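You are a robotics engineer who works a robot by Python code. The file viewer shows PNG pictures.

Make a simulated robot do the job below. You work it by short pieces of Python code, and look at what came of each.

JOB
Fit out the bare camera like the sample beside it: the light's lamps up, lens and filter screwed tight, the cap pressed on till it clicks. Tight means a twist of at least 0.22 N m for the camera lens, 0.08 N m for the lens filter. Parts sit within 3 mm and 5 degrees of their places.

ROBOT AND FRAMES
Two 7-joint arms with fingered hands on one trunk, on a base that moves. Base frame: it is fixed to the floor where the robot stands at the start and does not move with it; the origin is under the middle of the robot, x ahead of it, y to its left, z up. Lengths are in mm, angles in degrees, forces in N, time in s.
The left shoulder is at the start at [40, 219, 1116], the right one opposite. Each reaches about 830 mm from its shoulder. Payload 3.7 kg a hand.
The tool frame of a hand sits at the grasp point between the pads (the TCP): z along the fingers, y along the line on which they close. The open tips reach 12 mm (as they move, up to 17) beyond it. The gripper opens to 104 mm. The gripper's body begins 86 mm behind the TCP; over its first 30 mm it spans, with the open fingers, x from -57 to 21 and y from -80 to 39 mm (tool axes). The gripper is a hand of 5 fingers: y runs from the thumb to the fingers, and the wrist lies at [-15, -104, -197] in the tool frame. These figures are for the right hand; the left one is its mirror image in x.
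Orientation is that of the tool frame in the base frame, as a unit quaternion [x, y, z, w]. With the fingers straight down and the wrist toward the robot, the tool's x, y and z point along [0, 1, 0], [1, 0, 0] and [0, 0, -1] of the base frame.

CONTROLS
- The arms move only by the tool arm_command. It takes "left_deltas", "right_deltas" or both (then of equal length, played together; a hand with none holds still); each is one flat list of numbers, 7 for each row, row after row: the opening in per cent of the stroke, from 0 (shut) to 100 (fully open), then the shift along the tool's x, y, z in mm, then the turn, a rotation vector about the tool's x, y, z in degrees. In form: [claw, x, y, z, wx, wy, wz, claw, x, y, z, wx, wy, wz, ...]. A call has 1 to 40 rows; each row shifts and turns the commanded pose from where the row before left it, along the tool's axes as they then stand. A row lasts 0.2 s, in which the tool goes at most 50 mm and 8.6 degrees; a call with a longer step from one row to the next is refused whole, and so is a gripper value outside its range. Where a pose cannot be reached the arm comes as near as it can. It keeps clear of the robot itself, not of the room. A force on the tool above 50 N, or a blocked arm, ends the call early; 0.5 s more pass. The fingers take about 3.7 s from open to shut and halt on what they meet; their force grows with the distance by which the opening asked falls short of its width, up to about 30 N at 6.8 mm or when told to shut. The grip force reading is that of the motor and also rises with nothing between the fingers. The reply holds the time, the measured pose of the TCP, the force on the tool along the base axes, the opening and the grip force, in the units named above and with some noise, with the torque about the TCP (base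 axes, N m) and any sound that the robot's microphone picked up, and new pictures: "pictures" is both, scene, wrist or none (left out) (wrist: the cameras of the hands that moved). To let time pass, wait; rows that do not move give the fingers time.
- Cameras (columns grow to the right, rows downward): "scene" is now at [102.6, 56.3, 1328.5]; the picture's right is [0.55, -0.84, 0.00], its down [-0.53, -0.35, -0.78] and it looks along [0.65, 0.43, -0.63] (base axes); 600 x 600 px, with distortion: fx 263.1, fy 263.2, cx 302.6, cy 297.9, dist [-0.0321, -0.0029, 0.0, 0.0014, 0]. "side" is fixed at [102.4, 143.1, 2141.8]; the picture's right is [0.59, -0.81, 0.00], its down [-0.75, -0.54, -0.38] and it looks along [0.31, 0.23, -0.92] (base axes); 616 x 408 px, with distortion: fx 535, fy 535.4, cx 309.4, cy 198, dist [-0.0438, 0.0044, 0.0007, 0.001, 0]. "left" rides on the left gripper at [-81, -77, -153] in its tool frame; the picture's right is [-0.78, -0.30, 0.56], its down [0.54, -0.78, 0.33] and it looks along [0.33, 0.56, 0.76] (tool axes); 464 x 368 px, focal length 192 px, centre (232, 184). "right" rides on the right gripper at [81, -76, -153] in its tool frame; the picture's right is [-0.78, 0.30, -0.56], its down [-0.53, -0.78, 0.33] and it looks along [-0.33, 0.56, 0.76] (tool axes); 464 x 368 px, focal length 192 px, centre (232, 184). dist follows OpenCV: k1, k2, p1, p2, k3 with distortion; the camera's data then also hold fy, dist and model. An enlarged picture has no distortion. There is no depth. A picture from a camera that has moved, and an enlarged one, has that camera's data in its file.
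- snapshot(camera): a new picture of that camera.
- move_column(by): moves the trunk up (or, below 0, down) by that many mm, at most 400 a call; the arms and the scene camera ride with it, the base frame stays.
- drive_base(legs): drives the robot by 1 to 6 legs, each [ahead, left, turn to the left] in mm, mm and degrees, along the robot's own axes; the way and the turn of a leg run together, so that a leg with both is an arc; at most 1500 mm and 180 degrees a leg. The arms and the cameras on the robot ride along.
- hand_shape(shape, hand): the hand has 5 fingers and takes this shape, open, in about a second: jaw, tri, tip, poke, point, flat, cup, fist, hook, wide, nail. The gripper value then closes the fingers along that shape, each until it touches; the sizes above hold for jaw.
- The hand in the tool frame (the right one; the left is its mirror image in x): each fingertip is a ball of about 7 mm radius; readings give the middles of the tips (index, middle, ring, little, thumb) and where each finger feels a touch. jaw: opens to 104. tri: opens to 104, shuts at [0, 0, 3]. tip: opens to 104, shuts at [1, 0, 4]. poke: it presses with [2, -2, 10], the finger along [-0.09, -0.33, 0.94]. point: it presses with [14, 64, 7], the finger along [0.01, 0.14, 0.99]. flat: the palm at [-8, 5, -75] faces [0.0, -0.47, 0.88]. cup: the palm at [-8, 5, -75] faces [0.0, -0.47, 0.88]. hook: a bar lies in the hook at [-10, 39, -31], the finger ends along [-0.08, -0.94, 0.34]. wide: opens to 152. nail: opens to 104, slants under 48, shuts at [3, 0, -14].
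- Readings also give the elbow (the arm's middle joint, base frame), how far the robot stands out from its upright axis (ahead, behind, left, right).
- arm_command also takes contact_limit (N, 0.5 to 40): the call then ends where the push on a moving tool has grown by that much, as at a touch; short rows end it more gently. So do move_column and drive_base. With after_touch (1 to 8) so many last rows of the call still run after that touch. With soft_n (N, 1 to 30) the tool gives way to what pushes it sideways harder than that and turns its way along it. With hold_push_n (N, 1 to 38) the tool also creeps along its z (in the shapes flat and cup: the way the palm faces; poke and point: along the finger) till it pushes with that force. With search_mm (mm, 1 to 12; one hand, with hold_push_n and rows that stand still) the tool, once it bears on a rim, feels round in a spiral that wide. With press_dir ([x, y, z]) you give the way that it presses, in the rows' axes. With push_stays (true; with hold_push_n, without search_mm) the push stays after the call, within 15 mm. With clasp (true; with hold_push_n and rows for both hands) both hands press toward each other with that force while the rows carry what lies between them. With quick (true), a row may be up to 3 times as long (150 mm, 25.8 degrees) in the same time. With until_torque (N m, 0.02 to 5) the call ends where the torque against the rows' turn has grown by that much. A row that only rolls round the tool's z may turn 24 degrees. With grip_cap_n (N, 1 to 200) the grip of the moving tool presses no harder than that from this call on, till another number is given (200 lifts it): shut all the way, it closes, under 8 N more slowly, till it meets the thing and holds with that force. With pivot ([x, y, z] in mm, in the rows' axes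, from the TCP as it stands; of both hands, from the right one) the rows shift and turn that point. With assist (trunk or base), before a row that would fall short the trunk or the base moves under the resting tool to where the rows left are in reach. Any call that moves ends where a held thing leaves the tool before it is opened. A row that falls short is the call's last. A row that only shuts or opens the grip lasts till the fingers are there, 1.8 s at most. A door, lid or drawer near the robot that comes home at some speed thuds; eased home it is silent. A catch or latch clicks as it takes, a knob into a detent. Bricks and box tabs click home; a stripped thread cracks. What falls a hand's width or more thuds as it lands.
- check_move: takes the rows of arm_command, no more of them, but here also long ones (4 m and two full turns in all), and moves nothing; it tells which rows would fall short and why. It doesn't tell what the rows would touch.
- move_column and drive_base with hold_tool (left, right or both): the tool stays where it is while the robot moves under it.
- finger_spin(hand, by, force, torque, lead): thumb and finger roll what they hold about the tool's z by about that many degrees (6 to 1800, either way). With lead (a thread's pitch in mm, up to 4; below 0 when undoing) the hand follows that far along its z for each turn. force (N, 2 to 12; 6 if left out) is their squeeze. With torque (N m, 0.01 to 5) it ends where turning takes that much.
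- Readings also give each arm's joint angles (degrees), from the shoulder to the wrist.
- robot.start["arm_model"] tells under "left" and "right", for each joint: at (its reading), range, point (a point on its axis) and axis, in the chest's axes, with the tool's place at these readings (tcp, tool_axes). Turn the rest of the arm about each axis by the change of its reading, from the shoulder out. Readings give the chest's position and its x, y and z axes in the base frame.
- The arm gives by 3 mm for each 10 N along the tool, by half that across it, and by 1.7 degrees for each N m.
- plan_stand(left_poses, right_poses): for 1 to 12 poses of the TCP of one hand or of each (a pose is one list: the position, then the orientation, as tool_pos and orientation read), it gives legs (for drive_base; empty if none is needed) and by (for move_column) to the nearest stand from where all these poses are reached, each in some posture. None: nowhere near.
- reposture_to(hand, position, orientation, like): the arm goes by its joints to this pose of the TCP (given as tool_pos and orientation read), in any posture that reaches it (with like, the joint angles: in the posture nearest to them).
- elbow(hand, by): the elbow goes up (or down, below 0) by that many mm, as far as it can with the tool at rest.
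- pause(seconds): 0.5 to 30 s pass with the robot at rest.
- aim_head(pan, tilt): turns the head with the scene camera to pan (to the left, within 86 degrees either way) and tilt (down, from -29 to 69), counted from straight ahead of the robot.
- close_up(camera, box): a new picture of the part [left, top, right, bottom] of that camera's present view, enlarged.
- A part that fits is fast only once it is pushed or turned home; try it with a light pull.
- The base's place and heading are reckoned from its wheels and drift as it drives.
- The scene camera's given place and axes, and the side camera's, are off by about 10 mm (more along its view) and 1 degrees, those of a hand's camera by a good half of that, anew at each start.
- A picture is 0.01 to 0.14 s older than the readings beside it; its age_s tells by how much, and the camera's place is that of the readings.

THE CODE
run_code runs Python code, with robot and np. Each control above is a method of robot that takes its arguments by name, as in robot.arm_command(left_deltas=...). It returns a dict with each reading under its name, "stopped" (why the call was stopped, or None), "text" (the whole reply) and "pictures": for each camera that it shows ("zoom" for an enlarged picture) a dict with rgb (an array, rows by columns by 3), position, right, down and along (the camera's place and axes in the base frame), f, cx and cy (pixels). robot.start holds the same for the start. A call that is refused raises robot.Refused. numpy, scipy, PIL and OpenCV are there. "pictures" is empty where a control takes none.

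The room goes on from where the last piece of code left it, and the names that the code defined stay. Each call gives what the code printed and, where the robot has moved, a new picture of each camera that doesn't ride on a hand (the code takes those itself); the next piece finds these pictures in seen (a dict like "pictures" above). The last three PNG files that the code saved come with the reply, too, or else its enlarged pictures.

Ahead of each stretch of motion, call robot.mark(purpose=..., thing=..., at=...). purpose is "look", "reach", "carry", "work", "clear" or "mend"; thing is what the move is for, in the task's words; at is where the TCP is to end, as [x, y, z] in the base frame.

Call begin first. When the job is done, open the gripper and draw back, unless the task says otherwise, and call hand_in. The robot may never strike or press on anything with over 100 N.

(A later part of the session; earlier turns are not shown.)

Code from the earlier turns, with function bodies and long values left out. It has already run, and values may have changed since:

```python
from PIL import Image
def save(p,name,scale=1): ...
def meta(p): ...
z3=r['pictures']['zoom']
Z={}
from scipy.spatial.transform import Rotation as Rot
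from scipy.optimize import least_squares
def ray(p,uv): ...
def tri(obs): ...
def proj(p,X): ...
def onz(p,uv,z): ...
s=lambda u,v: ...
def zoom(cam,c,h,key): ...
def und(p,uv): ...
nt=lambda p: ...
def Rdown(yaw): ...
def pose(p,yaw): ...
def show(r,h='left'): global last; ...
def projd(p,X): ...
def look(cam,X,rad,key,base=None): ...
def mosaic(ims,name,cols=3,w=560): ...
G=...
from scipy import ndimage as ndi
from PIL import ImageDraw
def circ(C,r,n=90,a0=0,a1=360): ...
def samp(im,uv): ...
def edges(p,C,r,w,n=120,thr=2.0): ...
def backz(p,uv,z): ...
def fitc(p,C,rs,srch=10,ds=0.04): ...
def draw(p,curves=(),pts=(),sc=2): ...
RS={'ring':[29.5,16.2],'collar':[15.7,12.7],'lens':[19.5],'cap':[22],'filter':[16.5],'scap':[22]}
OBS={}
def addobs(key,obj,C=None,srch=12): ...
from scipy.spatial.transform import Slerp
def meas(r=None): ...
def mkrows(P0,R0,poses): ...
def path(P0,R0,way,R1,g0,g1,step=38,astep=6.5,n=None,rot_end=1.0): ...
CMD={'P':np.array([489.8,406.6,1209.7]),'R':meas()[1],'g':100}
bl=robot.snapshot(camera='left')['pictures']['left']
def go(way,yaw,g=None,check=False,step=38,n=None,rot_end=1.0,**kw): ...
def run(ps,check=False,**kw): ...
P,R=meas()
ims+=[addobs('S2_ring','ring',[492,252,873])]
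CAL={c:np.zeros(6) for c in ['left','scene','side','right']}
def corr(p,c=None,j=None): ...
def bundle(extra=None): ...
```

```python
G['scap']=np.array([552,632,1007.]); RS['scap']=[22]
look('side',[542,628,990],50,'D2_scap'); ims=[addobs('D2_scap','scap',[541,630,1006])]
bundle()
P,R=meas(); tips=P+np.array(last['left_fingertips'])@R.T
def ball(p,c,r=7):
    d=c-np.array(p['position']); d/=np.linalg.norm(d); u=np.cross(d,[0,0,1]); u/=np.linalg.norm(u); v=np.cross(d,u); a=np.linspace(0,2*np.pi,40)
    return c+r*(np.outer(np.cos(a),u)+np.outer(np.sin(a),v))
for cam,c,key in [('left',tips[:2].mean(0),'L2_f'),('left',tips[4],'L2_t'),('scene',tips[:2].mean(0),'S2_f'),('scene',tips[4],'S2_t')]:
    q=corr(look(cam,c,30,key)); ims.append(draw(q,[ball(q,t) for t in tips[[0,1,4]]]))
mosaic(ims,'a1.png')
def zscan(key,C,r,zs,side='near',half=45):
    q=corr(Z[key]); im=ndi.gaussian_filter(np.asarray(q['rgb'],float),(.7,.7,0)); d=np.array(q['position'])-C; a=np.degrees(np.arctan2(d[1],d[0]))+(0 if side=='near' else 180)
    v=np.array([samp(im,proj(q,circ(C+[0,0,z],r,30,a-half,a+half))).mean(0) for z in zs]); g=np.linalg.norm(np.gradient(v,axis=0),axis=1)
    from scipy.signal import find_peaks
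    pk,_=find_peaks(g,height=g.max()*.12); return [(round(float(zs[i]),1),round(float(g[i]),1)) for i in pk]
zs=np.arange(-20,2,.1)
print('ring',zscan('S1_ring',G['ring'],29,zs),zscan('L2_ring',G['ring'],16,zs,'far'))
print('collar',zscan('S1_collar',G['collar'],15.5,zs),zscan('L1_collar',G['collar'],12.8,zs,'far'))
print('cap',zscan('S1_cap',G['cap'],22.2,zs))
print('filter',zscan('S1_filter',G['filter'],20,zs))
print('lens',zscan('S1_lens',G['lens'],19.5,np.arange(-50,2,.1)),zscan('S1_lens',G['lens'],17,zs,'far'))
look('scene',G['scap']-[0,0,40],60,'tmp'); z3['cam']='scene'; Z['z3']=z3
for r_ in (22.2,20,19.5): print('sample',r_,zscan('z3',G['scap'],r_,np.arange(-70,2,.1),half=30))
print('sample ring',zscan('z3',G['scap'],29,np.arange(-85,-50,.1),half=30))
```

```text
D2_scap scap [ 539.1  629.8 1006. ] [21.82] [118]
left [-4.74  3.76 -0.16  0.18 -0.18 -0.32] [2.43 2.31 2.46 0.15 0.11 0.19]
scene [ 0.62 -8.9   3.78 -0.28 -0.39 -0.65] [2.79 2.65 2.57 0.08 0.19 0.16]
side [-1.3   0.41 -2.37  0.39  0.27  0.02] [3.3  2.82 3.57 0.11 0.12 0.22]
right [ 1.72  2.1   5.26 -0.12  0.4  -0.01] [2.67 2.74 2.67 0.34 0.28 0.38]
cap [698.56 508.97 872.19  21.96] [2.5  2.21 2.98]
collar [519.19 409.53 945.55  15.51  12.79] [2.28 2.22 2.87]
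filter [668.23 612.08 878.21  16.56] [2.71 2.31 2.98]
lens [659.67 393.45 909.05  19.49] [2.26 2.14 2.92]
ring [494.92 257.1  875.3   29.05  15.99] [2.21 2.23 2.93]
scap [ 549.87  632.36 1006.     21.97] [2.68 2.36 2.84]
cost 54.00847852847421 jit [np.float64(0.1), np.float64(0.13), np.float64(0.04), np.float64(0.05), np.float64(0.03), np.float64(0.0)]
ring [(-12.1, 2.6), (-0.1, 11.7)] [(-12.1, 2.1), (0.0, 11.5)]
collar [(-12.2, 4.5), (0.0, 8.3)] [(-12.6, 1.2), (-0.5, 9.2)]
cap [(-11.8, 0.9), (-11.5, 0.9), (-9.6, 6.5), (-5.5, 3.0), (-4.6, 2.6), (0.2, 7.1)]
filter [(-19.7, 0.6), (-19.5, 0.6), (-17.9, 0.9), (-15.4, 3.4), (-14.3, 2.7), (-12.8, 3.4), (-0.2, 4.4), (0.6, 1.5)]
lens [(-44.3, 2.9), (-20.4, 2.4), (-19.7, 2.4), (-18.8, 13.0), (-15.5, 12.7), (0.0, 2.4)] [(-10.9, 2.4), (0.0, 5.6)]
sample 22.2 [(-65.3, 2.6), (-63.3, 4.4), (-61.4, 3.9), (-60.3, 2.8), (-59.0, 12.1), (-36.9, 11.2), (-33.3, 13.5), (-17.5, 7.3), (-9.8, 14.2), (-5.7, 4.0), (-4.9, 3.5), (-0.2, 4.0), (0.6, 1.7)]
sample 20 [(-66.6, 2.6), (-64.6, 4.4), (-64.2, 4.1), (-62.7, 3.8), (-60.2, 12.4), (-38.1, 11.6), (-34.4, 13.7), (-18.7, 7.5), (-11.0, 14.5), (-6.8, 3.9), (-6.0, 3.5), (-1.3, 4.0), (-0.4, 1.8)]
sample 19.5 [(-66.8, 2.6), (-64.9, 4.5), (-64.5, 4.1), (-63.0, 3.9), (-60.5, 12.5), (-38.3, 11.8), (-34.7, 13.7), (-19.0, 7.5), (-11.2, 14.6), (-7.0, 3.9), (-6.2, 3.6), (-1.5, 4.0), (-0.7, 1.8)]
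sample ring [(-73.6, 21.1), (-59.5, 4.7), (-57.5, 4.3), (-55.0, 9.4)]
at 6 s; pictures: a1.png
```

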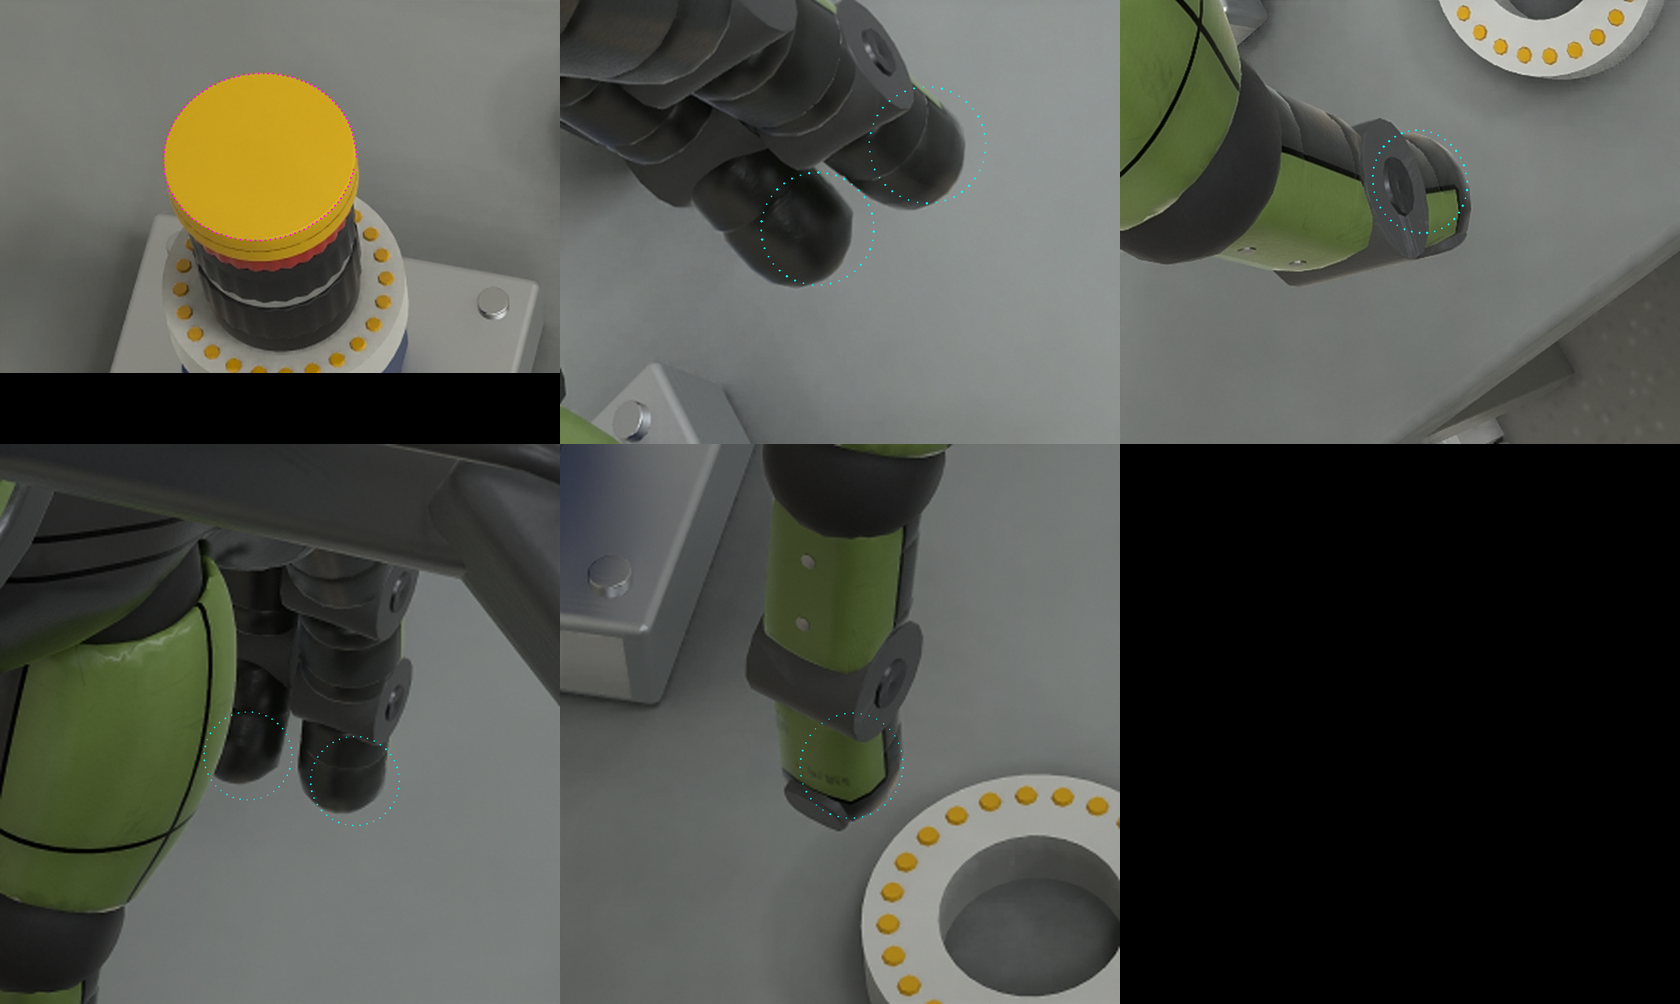

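```python
robot.mark(purpose='reach',thing='ring light',at=[495,257,876])
r=go([[495,257,896]],-30,76)
bl=robot.snapshot(camera='left')['pictures']['left']; save(bl,'a2.png',2)
def addobs(key,obj,C=None,srch=5):
    C,rs,E=fitc(corr(Z[key]),G[obj] if C is None else C,RS[obj],srch); OBS[(key,obj)]=E
    print(key,obj,C.round(1),rs.round(2),[len(e) for e in E]); return draw(Z[key],pts=E)
look('left',G['ring'],42,'L3_ring',bl); ims=[addobs('L3_ring','ring')]
ims.append(look('scene',G['ring'],70,'S3_ring'))
bundle()
P,R=meas(); tips=P+np.array(last['left_fingertips'])@R.T
for cam,c,key in [('left',tips[:2].mean(0),'L3_f'),('left',tips[4],'L3_t'),('scene',tips[:2].mean(0),'S3_f'),('scene',tips[4],'S3_t')]:
    q=corr(look(cam,c,30,key)); ims.append(draw(q,[ball(q,t) for t in tips[[0,1,4]]]))
mosaic(ims,'a1.png')
```

```text
t 8.3 stopped None
  tool_pos [495.5, 255.2, 897.6]
  orientation [0.867, 0.498, 0.0, 0.001]
  contact_force [0.4, 0.2, 0.3]
  torque [0.01, -0.02, 0.0]
  grip_width 80.9
  grasp_force 0.1
  fingertips [[-9.4, 46.7, 4.1], [9.7, 46.7, 4.6], [24.5, -7.0, -54.3], [36.0, -8.1, -61.9], [0.4, -47.2, 2.7]]
  joint angles [-19.3, 117.7, 2.0, 136.8, 66.5, -25.7, 42.9]
  elbow [237.9, 500.3, 1248.5]
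  * left joints allow a turn about the tool's z of [0.0, -30.0]
  elbow nt [ 421.  360. 1248.] base [128.7, 0.1, -0.2] chest [130.8, 2.3, 1114.9]
  err [ 0.5 -1.8  1.6] [-0.1  -0.06 -0.25]
L3_ring ring [496.1 252.  875.3] [40.64 16.42] [11, 0]
left [-9.51 -2.16  5.31  0.28 -0.18 -0.12] [1.71 1.43 2.1  0.15 0.1  0.17]
scene [  1.   -15.84  12.26  -0.25  -0.27  -0.48] [1.73 2.26 1.9  0.08 0.18 0.14]
side [ 1.89 -7.01  7.54  0.46  0.27  0.23] [2.39 2.21 3.16 0.11 0.12 0.2 ]
right [ 0.18 -5.32  8.53  0.08  0.46  0.2 ] [2.38 2.23 2.52 0.34 0.28 0.38]
cap [705.97 510.13 876.27  21.8 ] [1.67 1.36 2.88]
collar [527.53 411.88 949.1   15.4   12.69] [1.21 1.   2.79]
filter [676.27 612.6  882.32  16.44] [1.86 1.4  2.89]
lens [666.89 395.51 912.8   19.34] [1.39 1.22 2.83]
ring [502.91 260.83 879.24  28.82  15.86] [1.11 1.   2.85]
scap [ 558.81  632.85 1009.26   21.81] [1.7  1.21 2.78]
cost 102.09729209312236 jit [np.float64(0.47), np.float64(0.24), np.float64(0.73), np.float64(0.09), np.float64(0.04), np.float64(0.01), np.float64(0.02)]
at 8 s; pictures: scene, side, a2.png, a1.png
```

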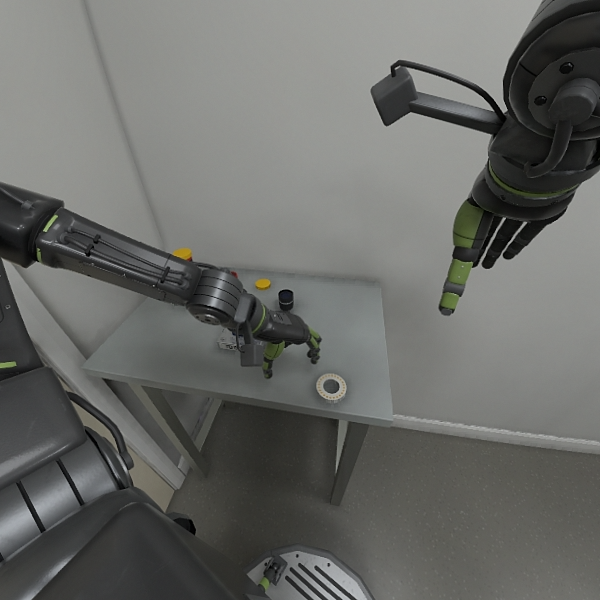

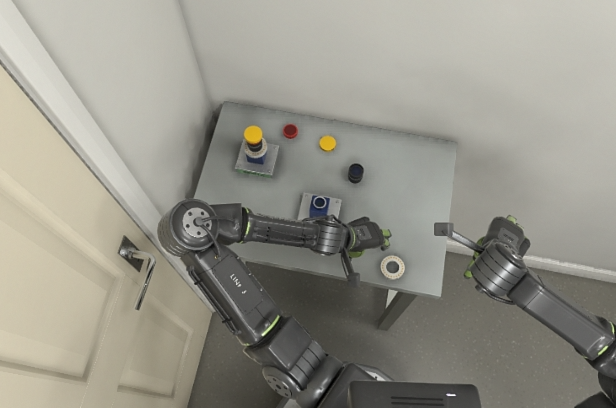

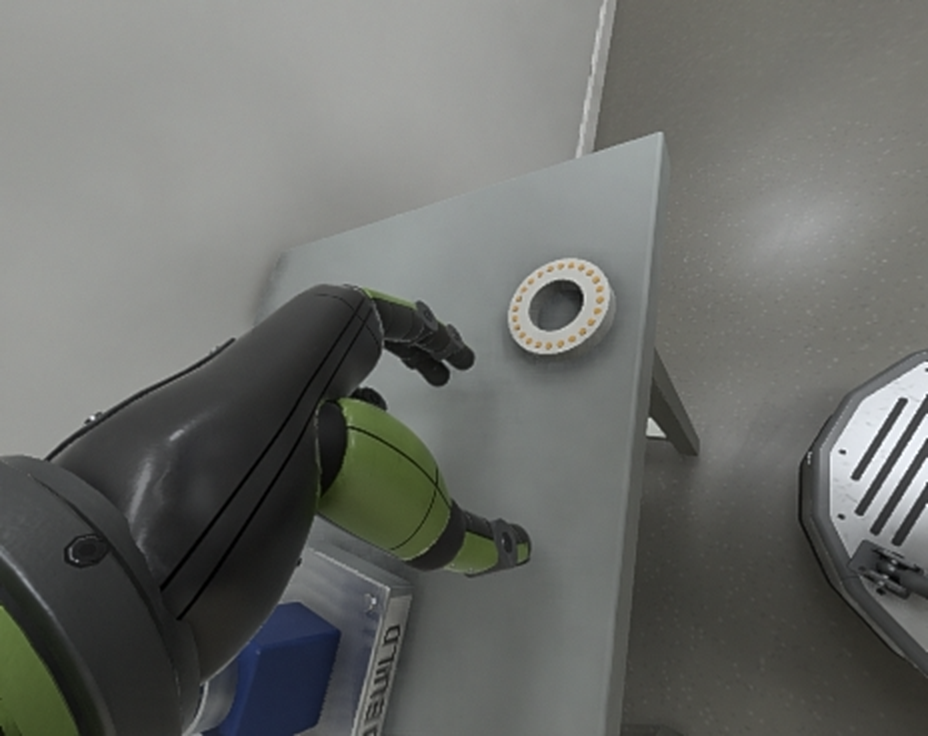

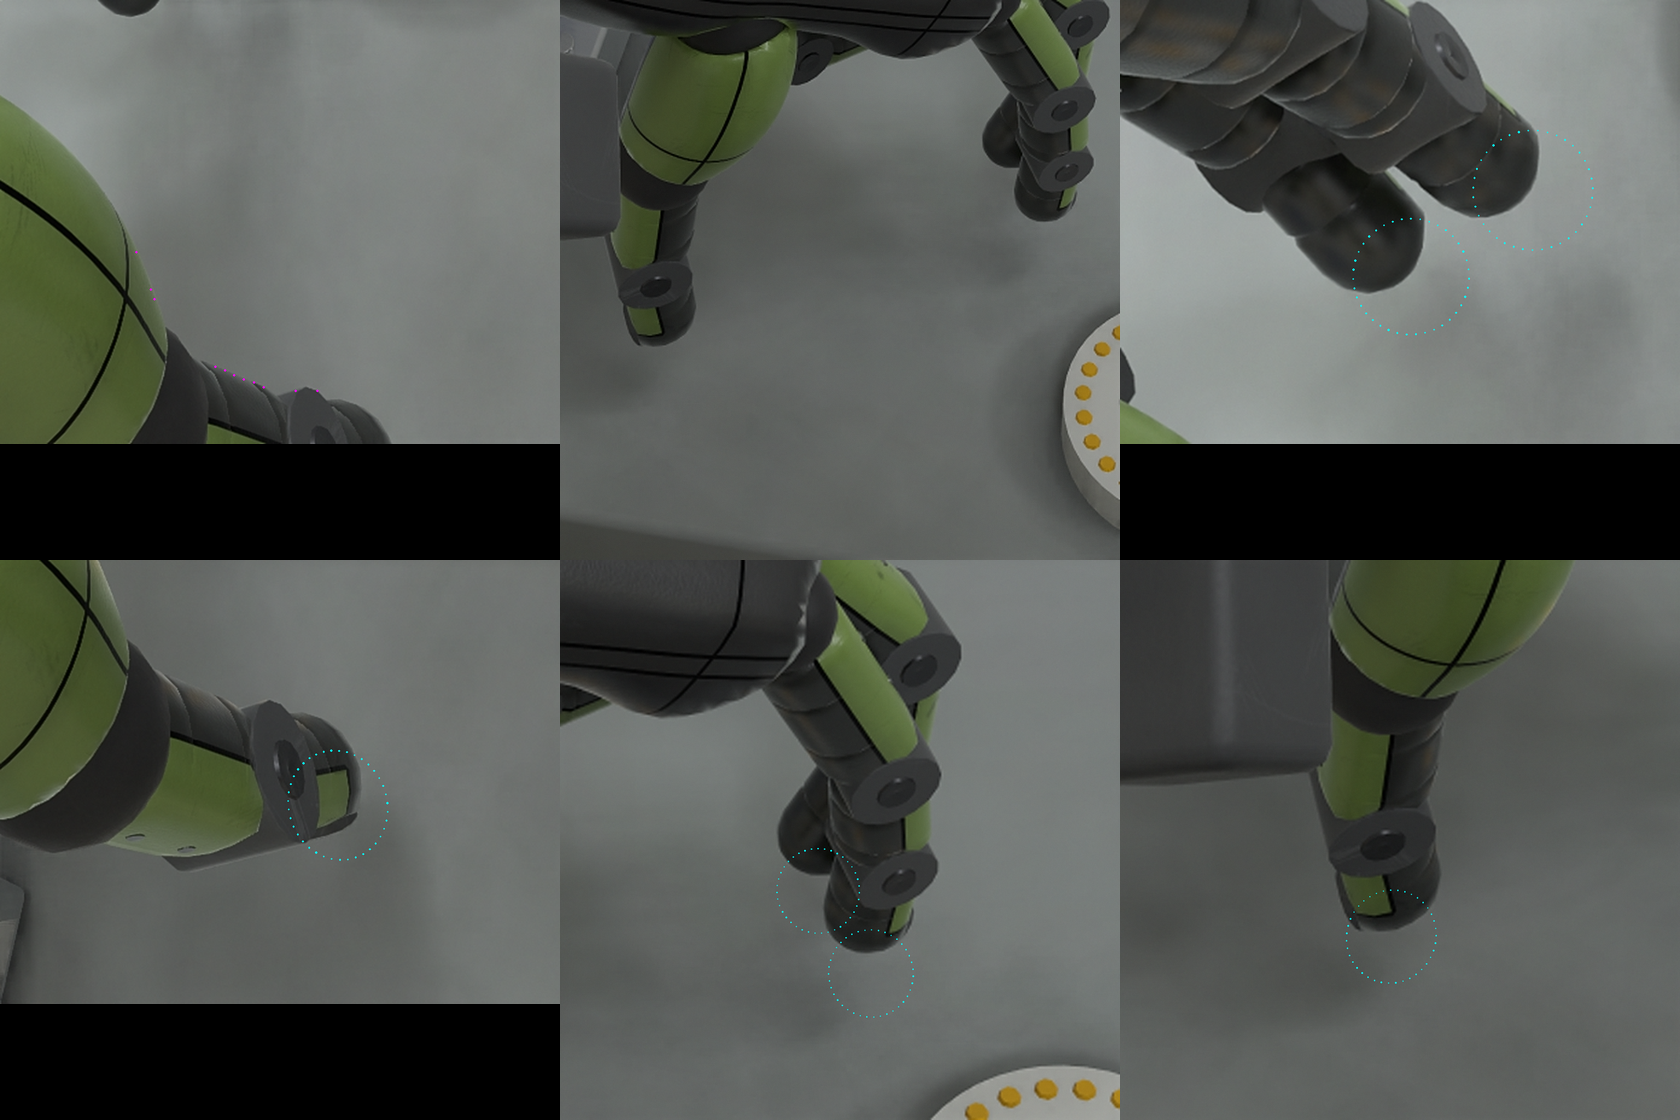

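```python
print(last['text'])
del OBS[('L3_ring','ring')]
bundle()
G['ring2']=onz(corr(dict(bl,cam='left')),(279,152.5),G['ring'][2]); RS['ring2']=RS['ring']; print(G['ring2'])
ims=[]
for cam,k in [('left','L3'),('scene','S3'),('side','D3'),('right','R3')]:
    look(cam,G['ring2'],48,k+'_ring2'); ims.append(addobs(k+'_ring2','ring2'))
for o in ['collar','lens','cap','filter']:
    q=corr(look('side',G[o],45,'tmp')); C,rs,E=fitc(q,G[o],RS[o],6); print(o,(C-G[o]).round(1),[len(e) for e in E])
def extra(x): return np.r_[(x['ring'][2:]-x['ring2'][2:])/0.03]
bundle(extra)
for key in ['L3_f','L3_t','S3_f','S3_t']:
    q=corr(Z[key]); ims.append(draw(q,[ball(q,t) for t in tips[[0,1,4]]]))
mosaic(ims,'a1.png',cols=4,w=450)
```

```text
time: 8.3
left_tool_pos: [495.5, 255.2, 897.6]
left_orientation: [0.867, 0.498, 0.0, 0.001]
left_contact_force: [0.4, 0.2, 0.3]
left_torque: [0.01, -0.02, 0.0]
left_grip_width: 80.9
left_grasp_force: 0.1
left_shape: tri
left_fingertips: [[-9.4, 46.7, 4.1], [9.7, 46.7, 4.6], [24.5, -7.0, -54.3], [36.0, -8.1, -61.9], [0.4, -47.2, 2.7]]
left_joint angles: [-19.3, 117.7, 2.0, 136.8, 66.5, -25.7, 42.9]
left_elbow: [237.9, 500.3, 1248.5]
right_tool_pos: [554.1, 50.5, 1153.2]
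right_orientation: [0.707, 0.708, -0.002, 0.0]
right_contact_force: [0.3, 0.0, -0.7]
right_torque: [0.01, 0.02, -0.03]
right_grip_width: 103.9
right_grasp_force: 0.1
right_shape: jaw
right_fingertips: [[5.8, 57.5, 2.5], [-11.3, 59.0, 3.5], [-28.3, 58.7, -0.4], [-42.6, 56.9, -19.1], [-0.7, -58.4, 1.3]]
right_joint angles: [117.4, 8.8, -75.0, 94.8, -98.6, 104.2, -96.3]
right_elbow: [449.0, -250.2, 1266.4]
left joints allow a turn about the tool's z of: [0.0, -30.0]
trunk travel left (down, up): [-353.0, 118.0]
robot x, y, heading: [128.7, 0.1, -0.2]
stands out: [500.0, 372.0, 581.0, 307.0]
chest position: [130.8, 2.3, 1114.9]
chest axes: [[1.0, 0.0, -0.0013], [0.0, 1.0, -0.0016], [0.0013, 0.0016, 1.0]]
head pan, tilt: [33.3, 38.9]
left [-4.74  3.76 -0.16  0.18 -0.18 -0.32] [2.43 2.31 2.46 0.15 0.11 0.19]
scene [ 0.62 -8.9   3.78 -0.28 -0.39 -0.65] [2.79 2.65 2.57 0.08 0.19 0.16]
side [-1.3   0.41 -2.37  0.39  0.27  0.02] [3.3  2.82 3.57 0.11 0.12 0.22]
right [ 1.72  2.1   5.26 -0.12  0.4  -0.01] [2.67 2.74 2.67 0.34 0.28 0.38]
cap [698.56 508.97 872.19  21.96] [2.5  2.21 2.98]
collar [519.19 409.53 945.55  15.51  12.79] [2.28 2.22 2.87]
filter [668.23 612.08 878.21  16.56] [2.71 2.31 2.98]
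lens [659.67 393.45 909.05  19.49] [2.26 2.14 2.92]
ring [494.92 257.1  875.3   29.05  15.99] [2.21 2.23 2.93]
scap [ 549.87  632.36 1006.     21.97] [2.68 2.36 2.84]
cost 54.00847856969258 jit [np.float64(0.1), np.float64(0.13), np.float64(0.04), np.float64(0.05), np.float64(0.03), np.float64(0.0)]
[508.32236439 174.00338288 875.30122001]
L3_ring2 ring2 [510.  174.4 875.3] [28.99 15.95] [119, 120]
S3_ring2 ring2 [510.9 172.4 875.3] [29.04 16.01] [119, 120]
D3_ring2 ring2 [508.8 179.7 875.3] [27.66 15.17] [36, 33]
R3_ring2 ring2 [511.4 173.9 875.3] [29.19 16.06] [102, 120]
collar [0. 0. 0.] [116, 120]
lens [-0.1  0.1  0. ] [114]
cap [0.1 0.1 0. ] [120]
filter [-0.1 -0.   0. ] [120]
left [-3.22  5.27 -5.13 -0.06 -0.11 -0.58] [1.66 1.26 2.06 0.14 0.1  0.16]
scene [ 1.13 -6.6   0.72 -0.22 -0.75 -0.87] [1.5  2.21 1.88 0.08 0.17 0.14]
side [-2.26  0.08 -5.27  0.14  0.29 -0.3 ] [2.2  2.14 2.95 0.1  0.12 0.19]
right [-2.06 10.64  2.37 -0.64  0.66  1.45] [2.21 1.82 2.39 0.23 0.26 0.25]
cap [691.23 505.63 875.1   21.86] [1.37 1.28 2.76]
collar [513.56 406.19 947.44  15.49  12.76] [1.01 0.94 2.69]
filter [660.5  608.27 880.83  16.48] [1.61 1.3  2.76]
lens [653.45 390.56 911.63  19.42] [1.08 1.15 2.71]
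ring [489.68 253.49 878.81  28.86  15.89] [0.89 0.92 2.72]
ring2 [504.08 176.28 878.81  28.74  15.83] [0.94 0.95 2.72]
scap [ 543.07  629.06 1007.2    21.91] [1.53 1.12 2.68]
cost 330.3542103660143 jit [np.float64(0.36), np.float64(0.55), np.float64(0.23), np.float64(0.6), np.float64(0.56), np.float64(0.93), np.float64(0.76), np.float64(1.7), np.float64(0.01)]
at 8 s; pictures: a1.png
```

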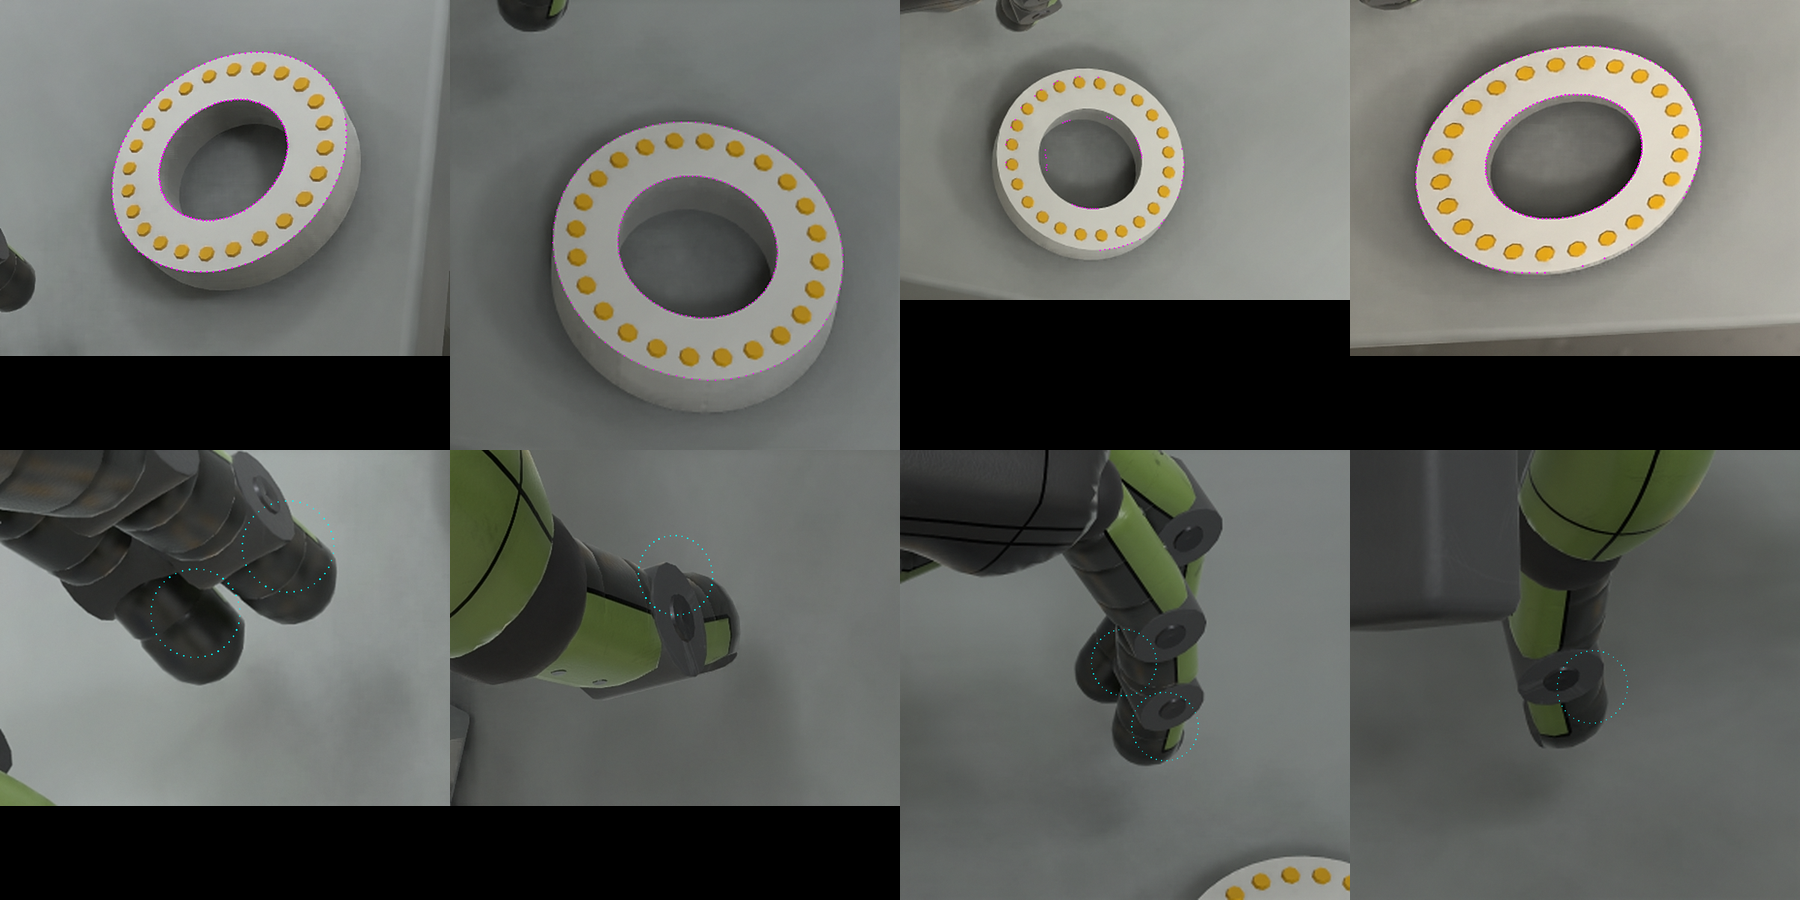

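```python
def addobs(key,obj,C=None,srch=8,minn=45):
    C,rs,E=fitc(corr(Z[key]),G[obj] if C is None else C,RS[obj],srch)
    ok=min(len(e) for e in E)>=minn and np.abs(rs/np.array(RS[obj])-1).max()<.03
    if ok: OBS[(key,obj)]=E
    else: OBS.pop((key,obj),None)
    print(key,obj,C.round(1),rs.round(2),[len(e) for e in E],'OK' if ok else 'REJECTED'); return draw(Z[key],pts=E)
ims=[addobs(k+'_ring2','ring2',srch=14) for k in ['L3','S3','D3','R3']]
bundle(extra)
for key in ['L3_f','L3_t','S3_f','S3_t']:
    q=corr(Z[key]); ims.append(draw(q,[ball(q,t) for t in tips[[0,1,4]]]))
mosaic(ims,'a1.png',cols=4,w=450)
for yaw in (-30,-20,-40):
    go([[510,173,897],[510,173,876]],yaw,76,check=True)
```

```text
L3_ring2 ring2 [503.9 175.8 878.8] [28.74 15.81] [119, 120] OK
S3_ring2 ring2 [505.4 171.7 878.8] [28.84 15.91] [119, 120] OK
D3_ring2 ring2 [504.2 177.9 878.8] [28.99 15.99] [119, 120] OK
R3_ring2 ring2 [504.6 175.2 878.8] [28.8  15.86] [100, 120] OK
left [-0.37  7.92 -6.37  0.08 -0.16 -0.5 ] [1.65 1.26 2.06 0.14 0.1  0.16]
scene [ 0.02 -3.87 -3.4  -0.22 -0.66 -0.78] [1.5  2.21 1.87 0.08 0.17 0.14]
side [-3.63  6.03 -8.53  0.28  0.32 -0.18] [2.2  2.11 2.95 0.1  0.12 0.19]
right [-1.12 11.31  0.09 -0.99  0.69  1.46] [2.22 1.83 2.4  0.23 0.26 0.25]
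cap [690.58 505.08 872.07  21.98] [1.37 1.28 2.75]
collar [511.44 405.28 945.23  15.55  12.81] [1.   0.93 2.69]
filter [659.87 608.22 877.94  16.57] [1.61 1.3  2.76]
lens [652.14 389.43 908.96  19.52] [1.08 1.15 2.71]
ring [487.5  252.23 875.39  29.1   16.02] [0.89 0.91 2.71]
ring2 [501.99 176.28 875.39  29.12  16.04] [0.94 0.95 2.71]
scap [ 541.46  628.79 1005.48   22.  ] [1.53 1.12 2.68]
cost 148.57562500762614 jit [np.float64(0.48), np.float64(0.54), np.float64(0.21), np.float64(0.89), np.float64(0.84), np.float64(0.96), np.float64(0.97), np.float64(1.93), np.float64(0.03)]
4 every row is in reach
left fingertips at the last pose, as now bent (base frame): [[547.0, 141.0, 874.0], [556.0, 156.0, 874.0], [517.0, 197.0, 932.0], [522.0, 207.0, 939.0], [470.0, 195.0, 874.0]]
4 every row is in reach
left fingertips at the last pose, as now bent (base frame): [[552.0, 147.0, 874.0], [558.0, 164.0, 874.0], [513.0, 198.0, 932.0], [516.0, 209.0, 939.0], [467.0, 188.0, 874.0]]
4 every row is in reach
left fingertips at the last pose, as now bent (base frame): [[541.0, 135.0, 874.0], [552.0, 148.0, 874.0], [521.0, 196.0, 932.0], [528.0, 205.0, 939.0], [475.0, 202.0, 874.0]]
at 8 s; pictures: scene, side, a1.png
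```

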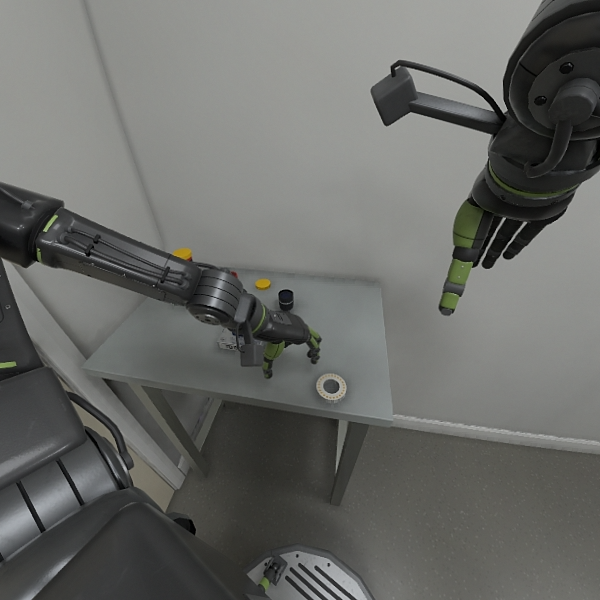

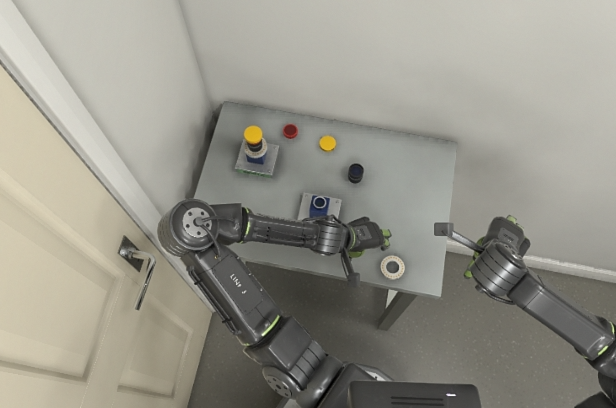

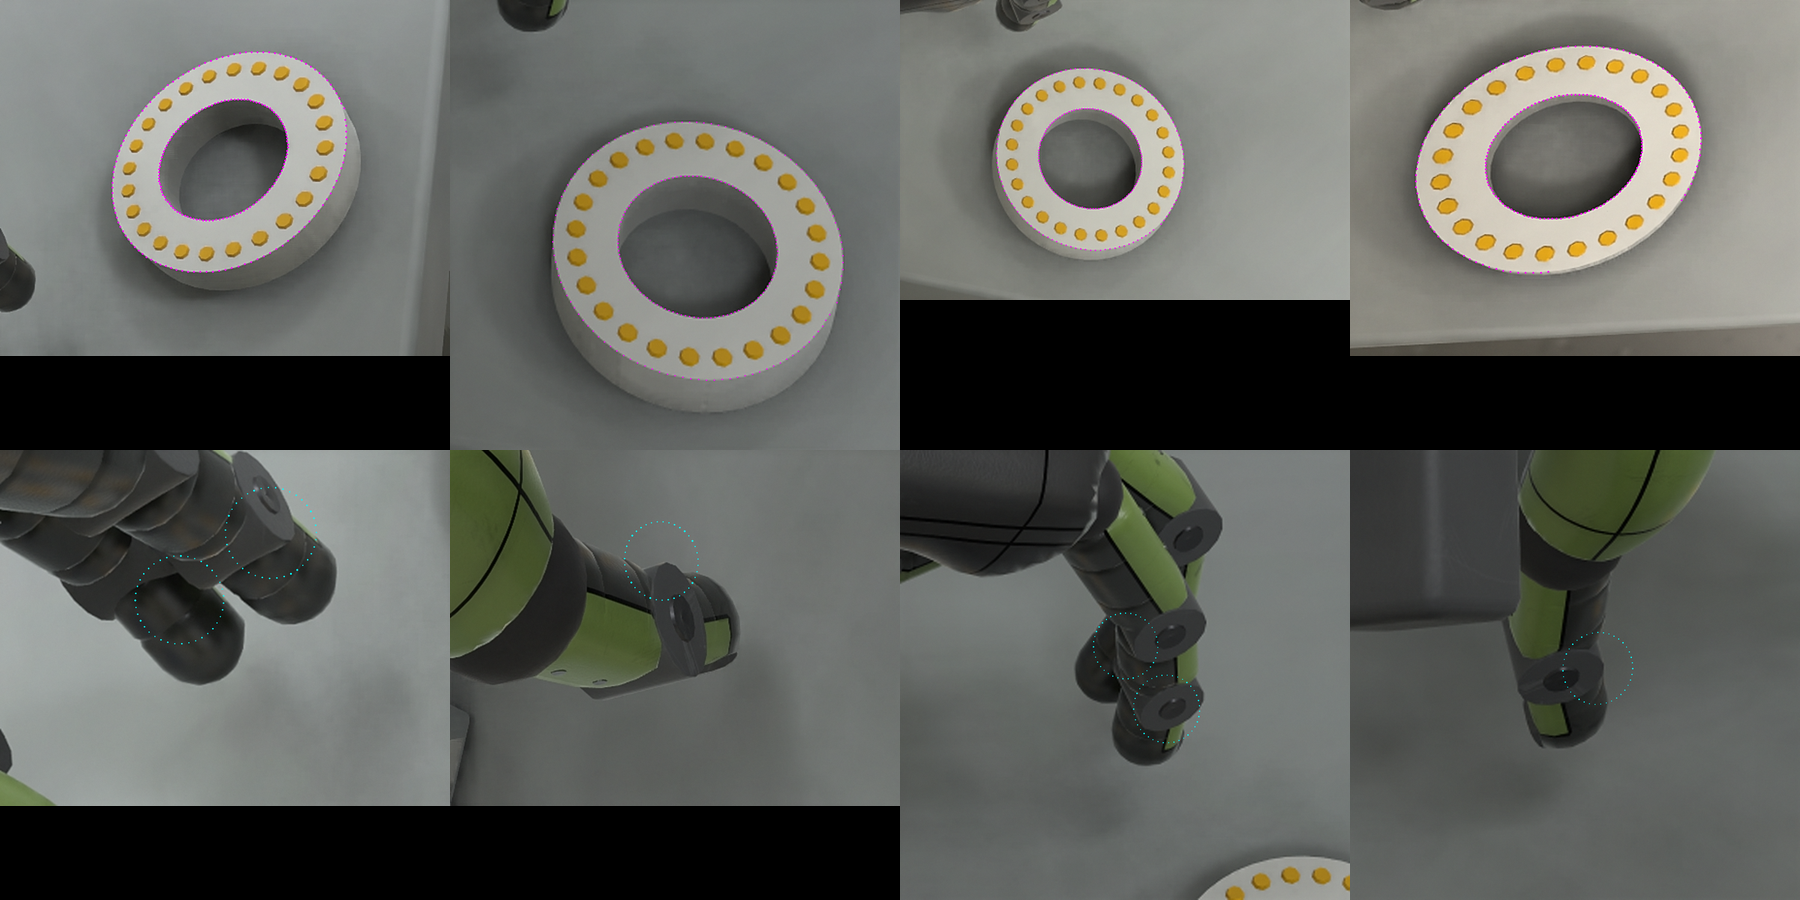

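```python
OBS.pop(('r0','ring'),None); OBS.pop(('R3_ring2','ring2'),None)
TIPOBS=[('L3_f',(302.4,134.2),tips[0].copy()),('L3_f',(208,197),tips[1].copy()),('L3_t',(259,171.5),tips[4].copy()),('S3_f',(328,376),tips[0].copy()),('S3_f',(277.5,292.5),tips[1].copy()),('S3_t',(297,348),tips[4].copy())]
def extra(x):
    out=[(x['ring'][2:]-x['ring2'][2:])/0.03,[(x['ring'][2]-12-x['cap'][2]+9.6)/.5]]
    for k,uv,X in TIPOBS:
        o,d=ray(corr(Z[k],x[Z[k]['cam']]),uv); out.append(np.cross(X-o,d)/1.5)
    return np.concatenate(out)
bundle(extra)
ims=[]
for key in ['L3_f','L3_t','S3_f','S3_t']:
    q=corr(Z[key]); ims.append(draw(q,[ball(q,t) for t in tips[[0,1,4]]]))
mosaic(ims,'a1.png',cols=4,w=450)
```

```text
left [ -4.69   2.47 -10.43   0.16  -0.07  -0.4 ] [0.7  0.79 1.45 0.14 0.1  0.16]
scene [  2.19 -10.16  -6.72  -0.18  -0.52  -0.68] [1.42 1.04 1.58 0.07 0.17 0.13]
side [ -2.57   0.77 -14.38   0.24   0.42  -0.04] [2.14 1.8  2.53 0.1  0.12 0.19]
right [-0. -0.  0.  0. -0.  0.] [4.   4.   4.   0.45 0.45 0.45]
cap [694.11 502.65 879.62  21.97] [1.23 1.07 1.46]
collar [514.91 403.61 952.38  15.55  12.81] [0.84 0.71 1.42]
filter [663.68 605.8  885.49  16.56] [1.46 1.12 1.48]
lens [655.47 387.26 916.3   19.52] [0.93 0.91 1.42]
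ring [490.51 250.56 882.6   29.1   16.03] [0.76 0.65 1.42]
ring2 [504.79 174.57 882.6   29.11  16.04] [0.84 0.66 1.42]
scap [ 545.49  626.93 1012.76   22.  ] [1.38 0.97 1.45]
cost 144.56704706911742 jit [np.float64(1.28), np.float64(0.76), np.float64(0.65), np.float64(0.92), np.float64(0.93), np.float64(1.98), np.float64(0.02)]
at 8 s; pictures: a1.png
```

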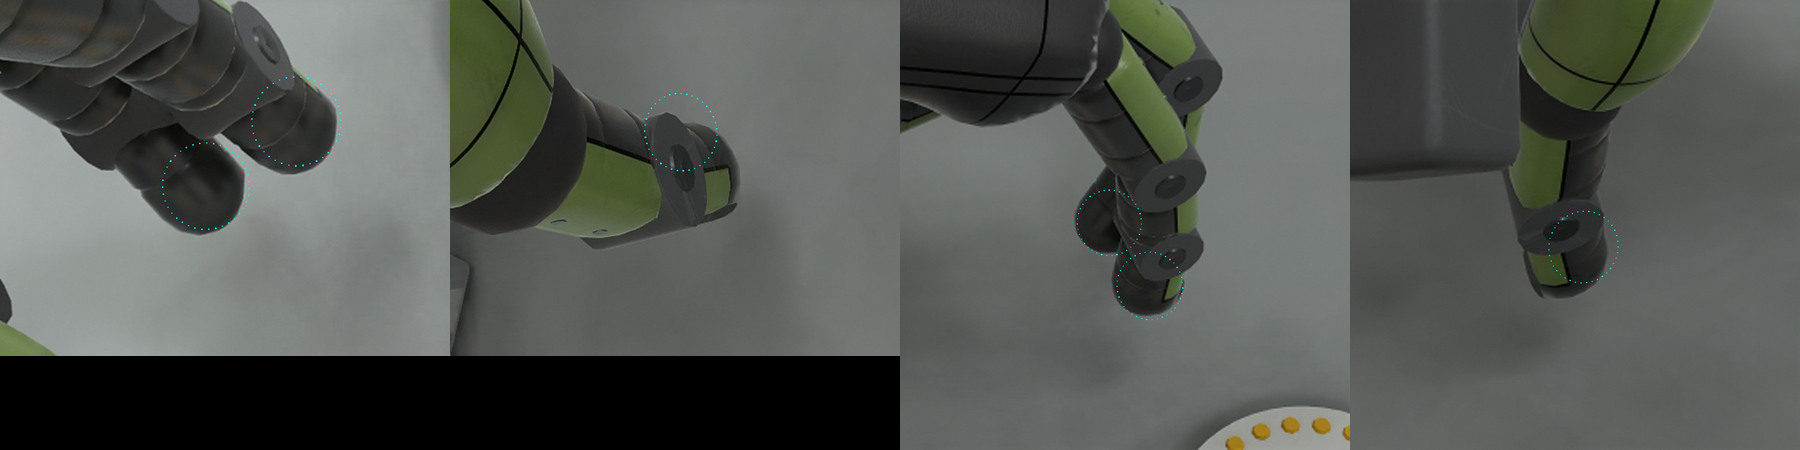

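```python
keep={k:OBS.pop(k) for k in list(OBS) if k[1]=='ring2'}
bundle()
G['ring2']=np.array([510,174,G['ring'][2]]); RS['ring2']=RS['ring']
for k in ['L3','S3','D3']:
    q=corr(Z[k+'_ring2']); C,rs,E=fitc(q,G['ring2'],RS['ring2'],12); print('old',k,C.round(1),rs.round(2),[len(e) for e in E],meta(Z[k+'_ring2']))
for cam in ['left','scene','side']:
    q=corr(look(cam,G['ring2'],48,'tmp')); C,rs,E=fitc(q,G['ring2'],RS['ring2'],12); print('new',cam,C.round(1),rs.round(2),[len(e) for e in E],meta(Z['tmp']))
for o in ['lens','cap']:
    q=corr(look('scene',G[o],45,'tmp')); C,rs,E=fitc(q,G[o],RS[o],10); print(o,(C-G[o]).round(1),rs,[len(e) for e in E])
print(meta(Z['S1_ring']));print(meta(Z['S2_ring']))
```

```text
left [-2.16  3.46  1.44  0.16 -0.19 -0.36] [2.82 2.62 3.13 0.15 0.11 0.19]
scene [ 2.46 -6.63  5.01 -0.28 -0.42 -0.68] [3.04 3.15 3.21 0.08 0.19 0.16]
side [ 0.42  1.99 -0.44  0.4   0.26 -0.03] [3.51 3.06 4.24 0.11 0.12 0.22]
right [-0.  0. -0. -0.  0. -0.] [4.   4.   4.   0.45 0.45 0.45]
cap [698.95 507.62 869.54  21.96] [2.78 2.44 3.63]
collar [519.61 408.01 942.91  15.52  12.79] [2.62 2.5  3.54]
filter [668.53 610.72 875.56  16.56] [3.   2.53 3.63]
lens [660.14 392.04 906.41  19.49] [2.56 2.4  3.58]
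ring [495.49 255.51 872.65  29.05  16.  ] [2.55 2.55 3.59]
scap [ 550.11  630.92 1003.37   21.97] [2.99 2.59 3.52]
cost 44.87470140717083 jit [np.float64(0.17), np.float64(0.18), np.float64(0.04), np.float64(0.03), np.float64(0.0)]
old L3 [509.6 172.9 872.7] [29.   15.96] [119, 120] {'position': [388.4, 223.4, 1050.9], 'right': [-0.6465, -0.5221, -0.5564], 'down': [-0.4017, 0.8529, -0.3335], 'along': [0.6486, 0.0079, -0.7611], 'f': 920.0, 'cx': 9.8, 'cy': 315.4, 'age_s': 0.044, 'cam': 'left'}
old S3 [511.5 170.8 872.7] [29.05 16.02] [119, 120] {'position': [232.7, 56.0, 1328.5], 'right': [0.5494, -0.8356, 0.0006], 'down': [-0.5257, -0.3463, -0.777], 'along': [0.6494, 0.4265, -0.6295], 'f': 3389.3, 'cx': -41.4, 'cy': -814.5, 'age_s': 0.023, 'cam': 'scene'}
old D3 [509.6 179.8 872.7] [29.06 16.02] [119, 120] {'position': [102.4, 143.1, 2141.8], 'right': [0.5884, -0.8086, 0.0], 'down': [-0.747, -0.5435, -0.3829], 'along': [0.3096, 0.2253, -0.9238], 'f': 5757.1, 'cx': -636.1, 'cy': -527.1, 'age_s': 0.099, 'cam': 'side'}
new left [509.6 172.9 872.7] [29.01 15.95] [119, 120] {'position': [388.4, 223.4, 1050.9], 'right': [-0.6465, -0.5221, -0.5564], 'down': [-0.4017, 0.8529, -0.3335], 'along': [0.6486, 0.0079, -0.7611], 'f': 930.4, 'cx': 9.7, 'cy': 314.5, 'age_s': 0.044, 'cam': 'left'}
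new scene [511.5 170.8 872.7] [29.06 16.03] [120, 120] {'position': [232.7, 56.0, 1328.5], 'right': [0.5494, -0.8356, 0.0006], 'down': [-0.5257, -0.3463, -0.777], 'along': [0.6494, 0.4265, -0.6295], 'f': 3339.9, 'cx': -42.6, 'cy': -798.2, 'age_s': 0.023, 'cam': 'scene'}
new side [509.6 179.8 872.7] [29.05 16.01] [118, 120] {'position': [102.4, 143.1, 2141.8], 'right': [0.5884, -0.8086, 0.0], 'down': [-0.747, -0.5435, -0.3829], 'along': [0.3096, 0.2253, -0.9238], 'f': 5860.8, 'cx': -653.1, 'cy': -534.7, 'age_s': 0.099, 'cam': 'side'}
lens [0.1 0.  0. ] [19.49511453] [109]
cap [0.1 0.1 0. ] [21.97009728] [120]
{'position': [231.9, 56.5, 1328.5], 'right': [0.5494, -0.8356, 0.0013], 'down': [-0.5253, -0.3466, -0.7771], 'along': [0.6498, 0.4263, -0.6293], 'f': 3271.7, 'cx': 457.9, 'cy': -644.1, 'age_s': 0.023, 'cam': 'scene'}
{'position': [232.4, 55.7, 1328.5], 'right': [0.5494, -0.8356, 0.0006], 'down': [-0.5256, -0.3461, -0.7772], 'along': [0.6496, 0.4266, -0.6293], 'f': 3410.9, 'cx': 444.8, 'cy': -663.9, 'age_s': 0.034, 'cam': 'scene'}
at 8 s; pictures: 106_zoom.png, 108_zoom.png, 110_zoom.png
```

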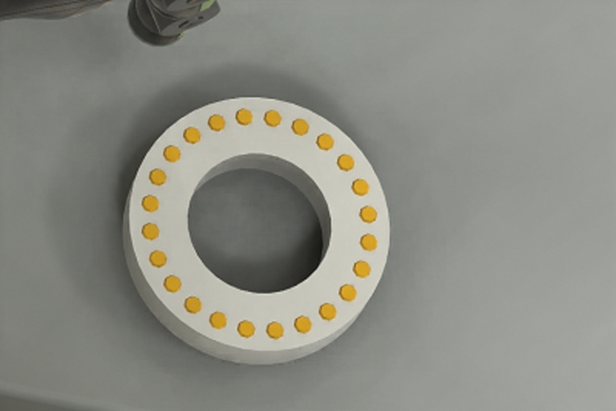

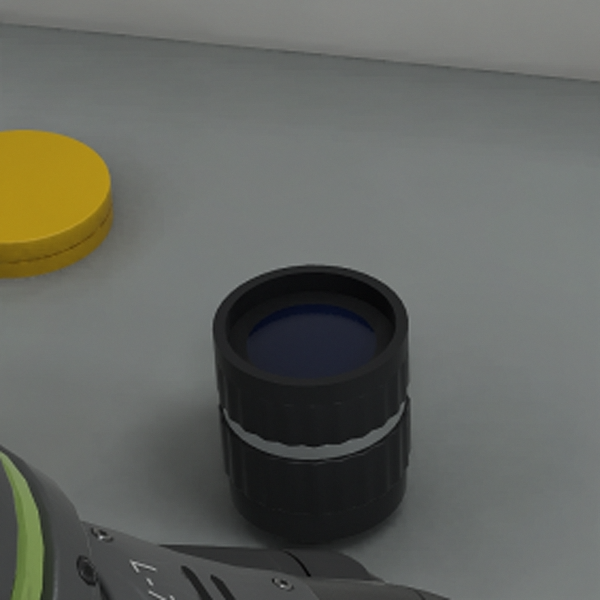

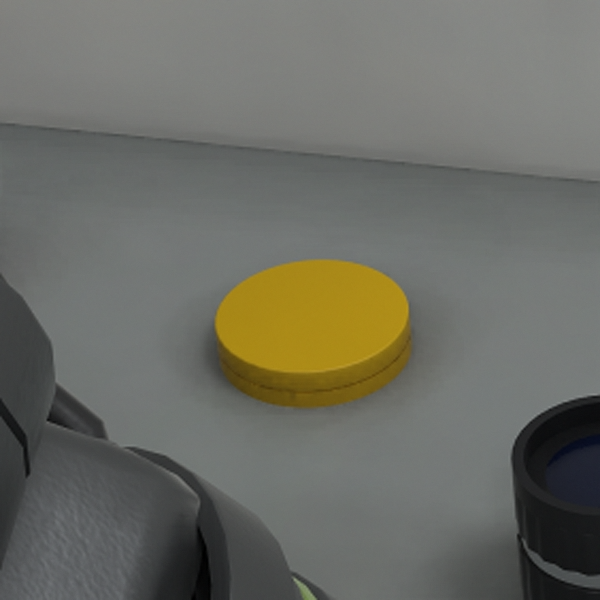

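```python
robot.mark(purpose='reach',thing='ring light',at=[511,168,875])
r=go([[511,168,896]],-30,76)
bl=robot.snapshot(camera='left')['pictures']['left']; save(bl,'a2.png',2)
G['ring2']=np.array([511,168,G['ring'][2]]); ims=[]
for cam,k in [('left','L4'),('scene','S4'),('side','D4')]:
    look(cam,G['ring2'],55,k+'_ring2'); ims.append(addobs(k+'_ring2','ring2',srch=14))
mosaic(ims,'a1.png')
```

```text
t 9.7 stopped None
  tool_pos [511.1, 167.5, 897.8]
  orientation [0.867, 0.499, 0.0, 0.001]
  contact_force [-0.3, 0.2, -0.2]
  torque [0.0, -0.01, 0.0]
  grip_width 80.9
  grasp_force 0.2
  fingertips [[-9.4, 46.7, 4.1], [9.7, 46.7, 4.6], [24.5, -7.0, -54.3], [36.0, -8.1, -61.9], [0.4, -47.2, 2.7]]
  joint angles [-44.6, 128.6, 31.9, 137.8, 52.5, -35.9, 71.3]
  elbow [326.0, 458.0, 1251.1]
  * left joints allow a turn about the tool's z of [20.0, -70.0]
  elbow nt [ 484.  286. 1251.] base [128.7, 0.1, -0.2] chest [131.0, 2.1, 1114.9]
  err [ 0.1 -0.5  1.8] [-0.1  -0.06 -0.16]
L4_ring2 ring2 [509.9 172.5 872.7] [29.03 15.94] [118, 120] OK
S4_ring2 ring2 [511.4 170.8 872.7] [29.07 16.04] [76, 70] OK
D4_ring2 ring2 [511.6 171.1 872.7] [29.27 16.25] [61, 63] OK
at 10 s; pictures: scene, side, a2.png, a1.png
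```

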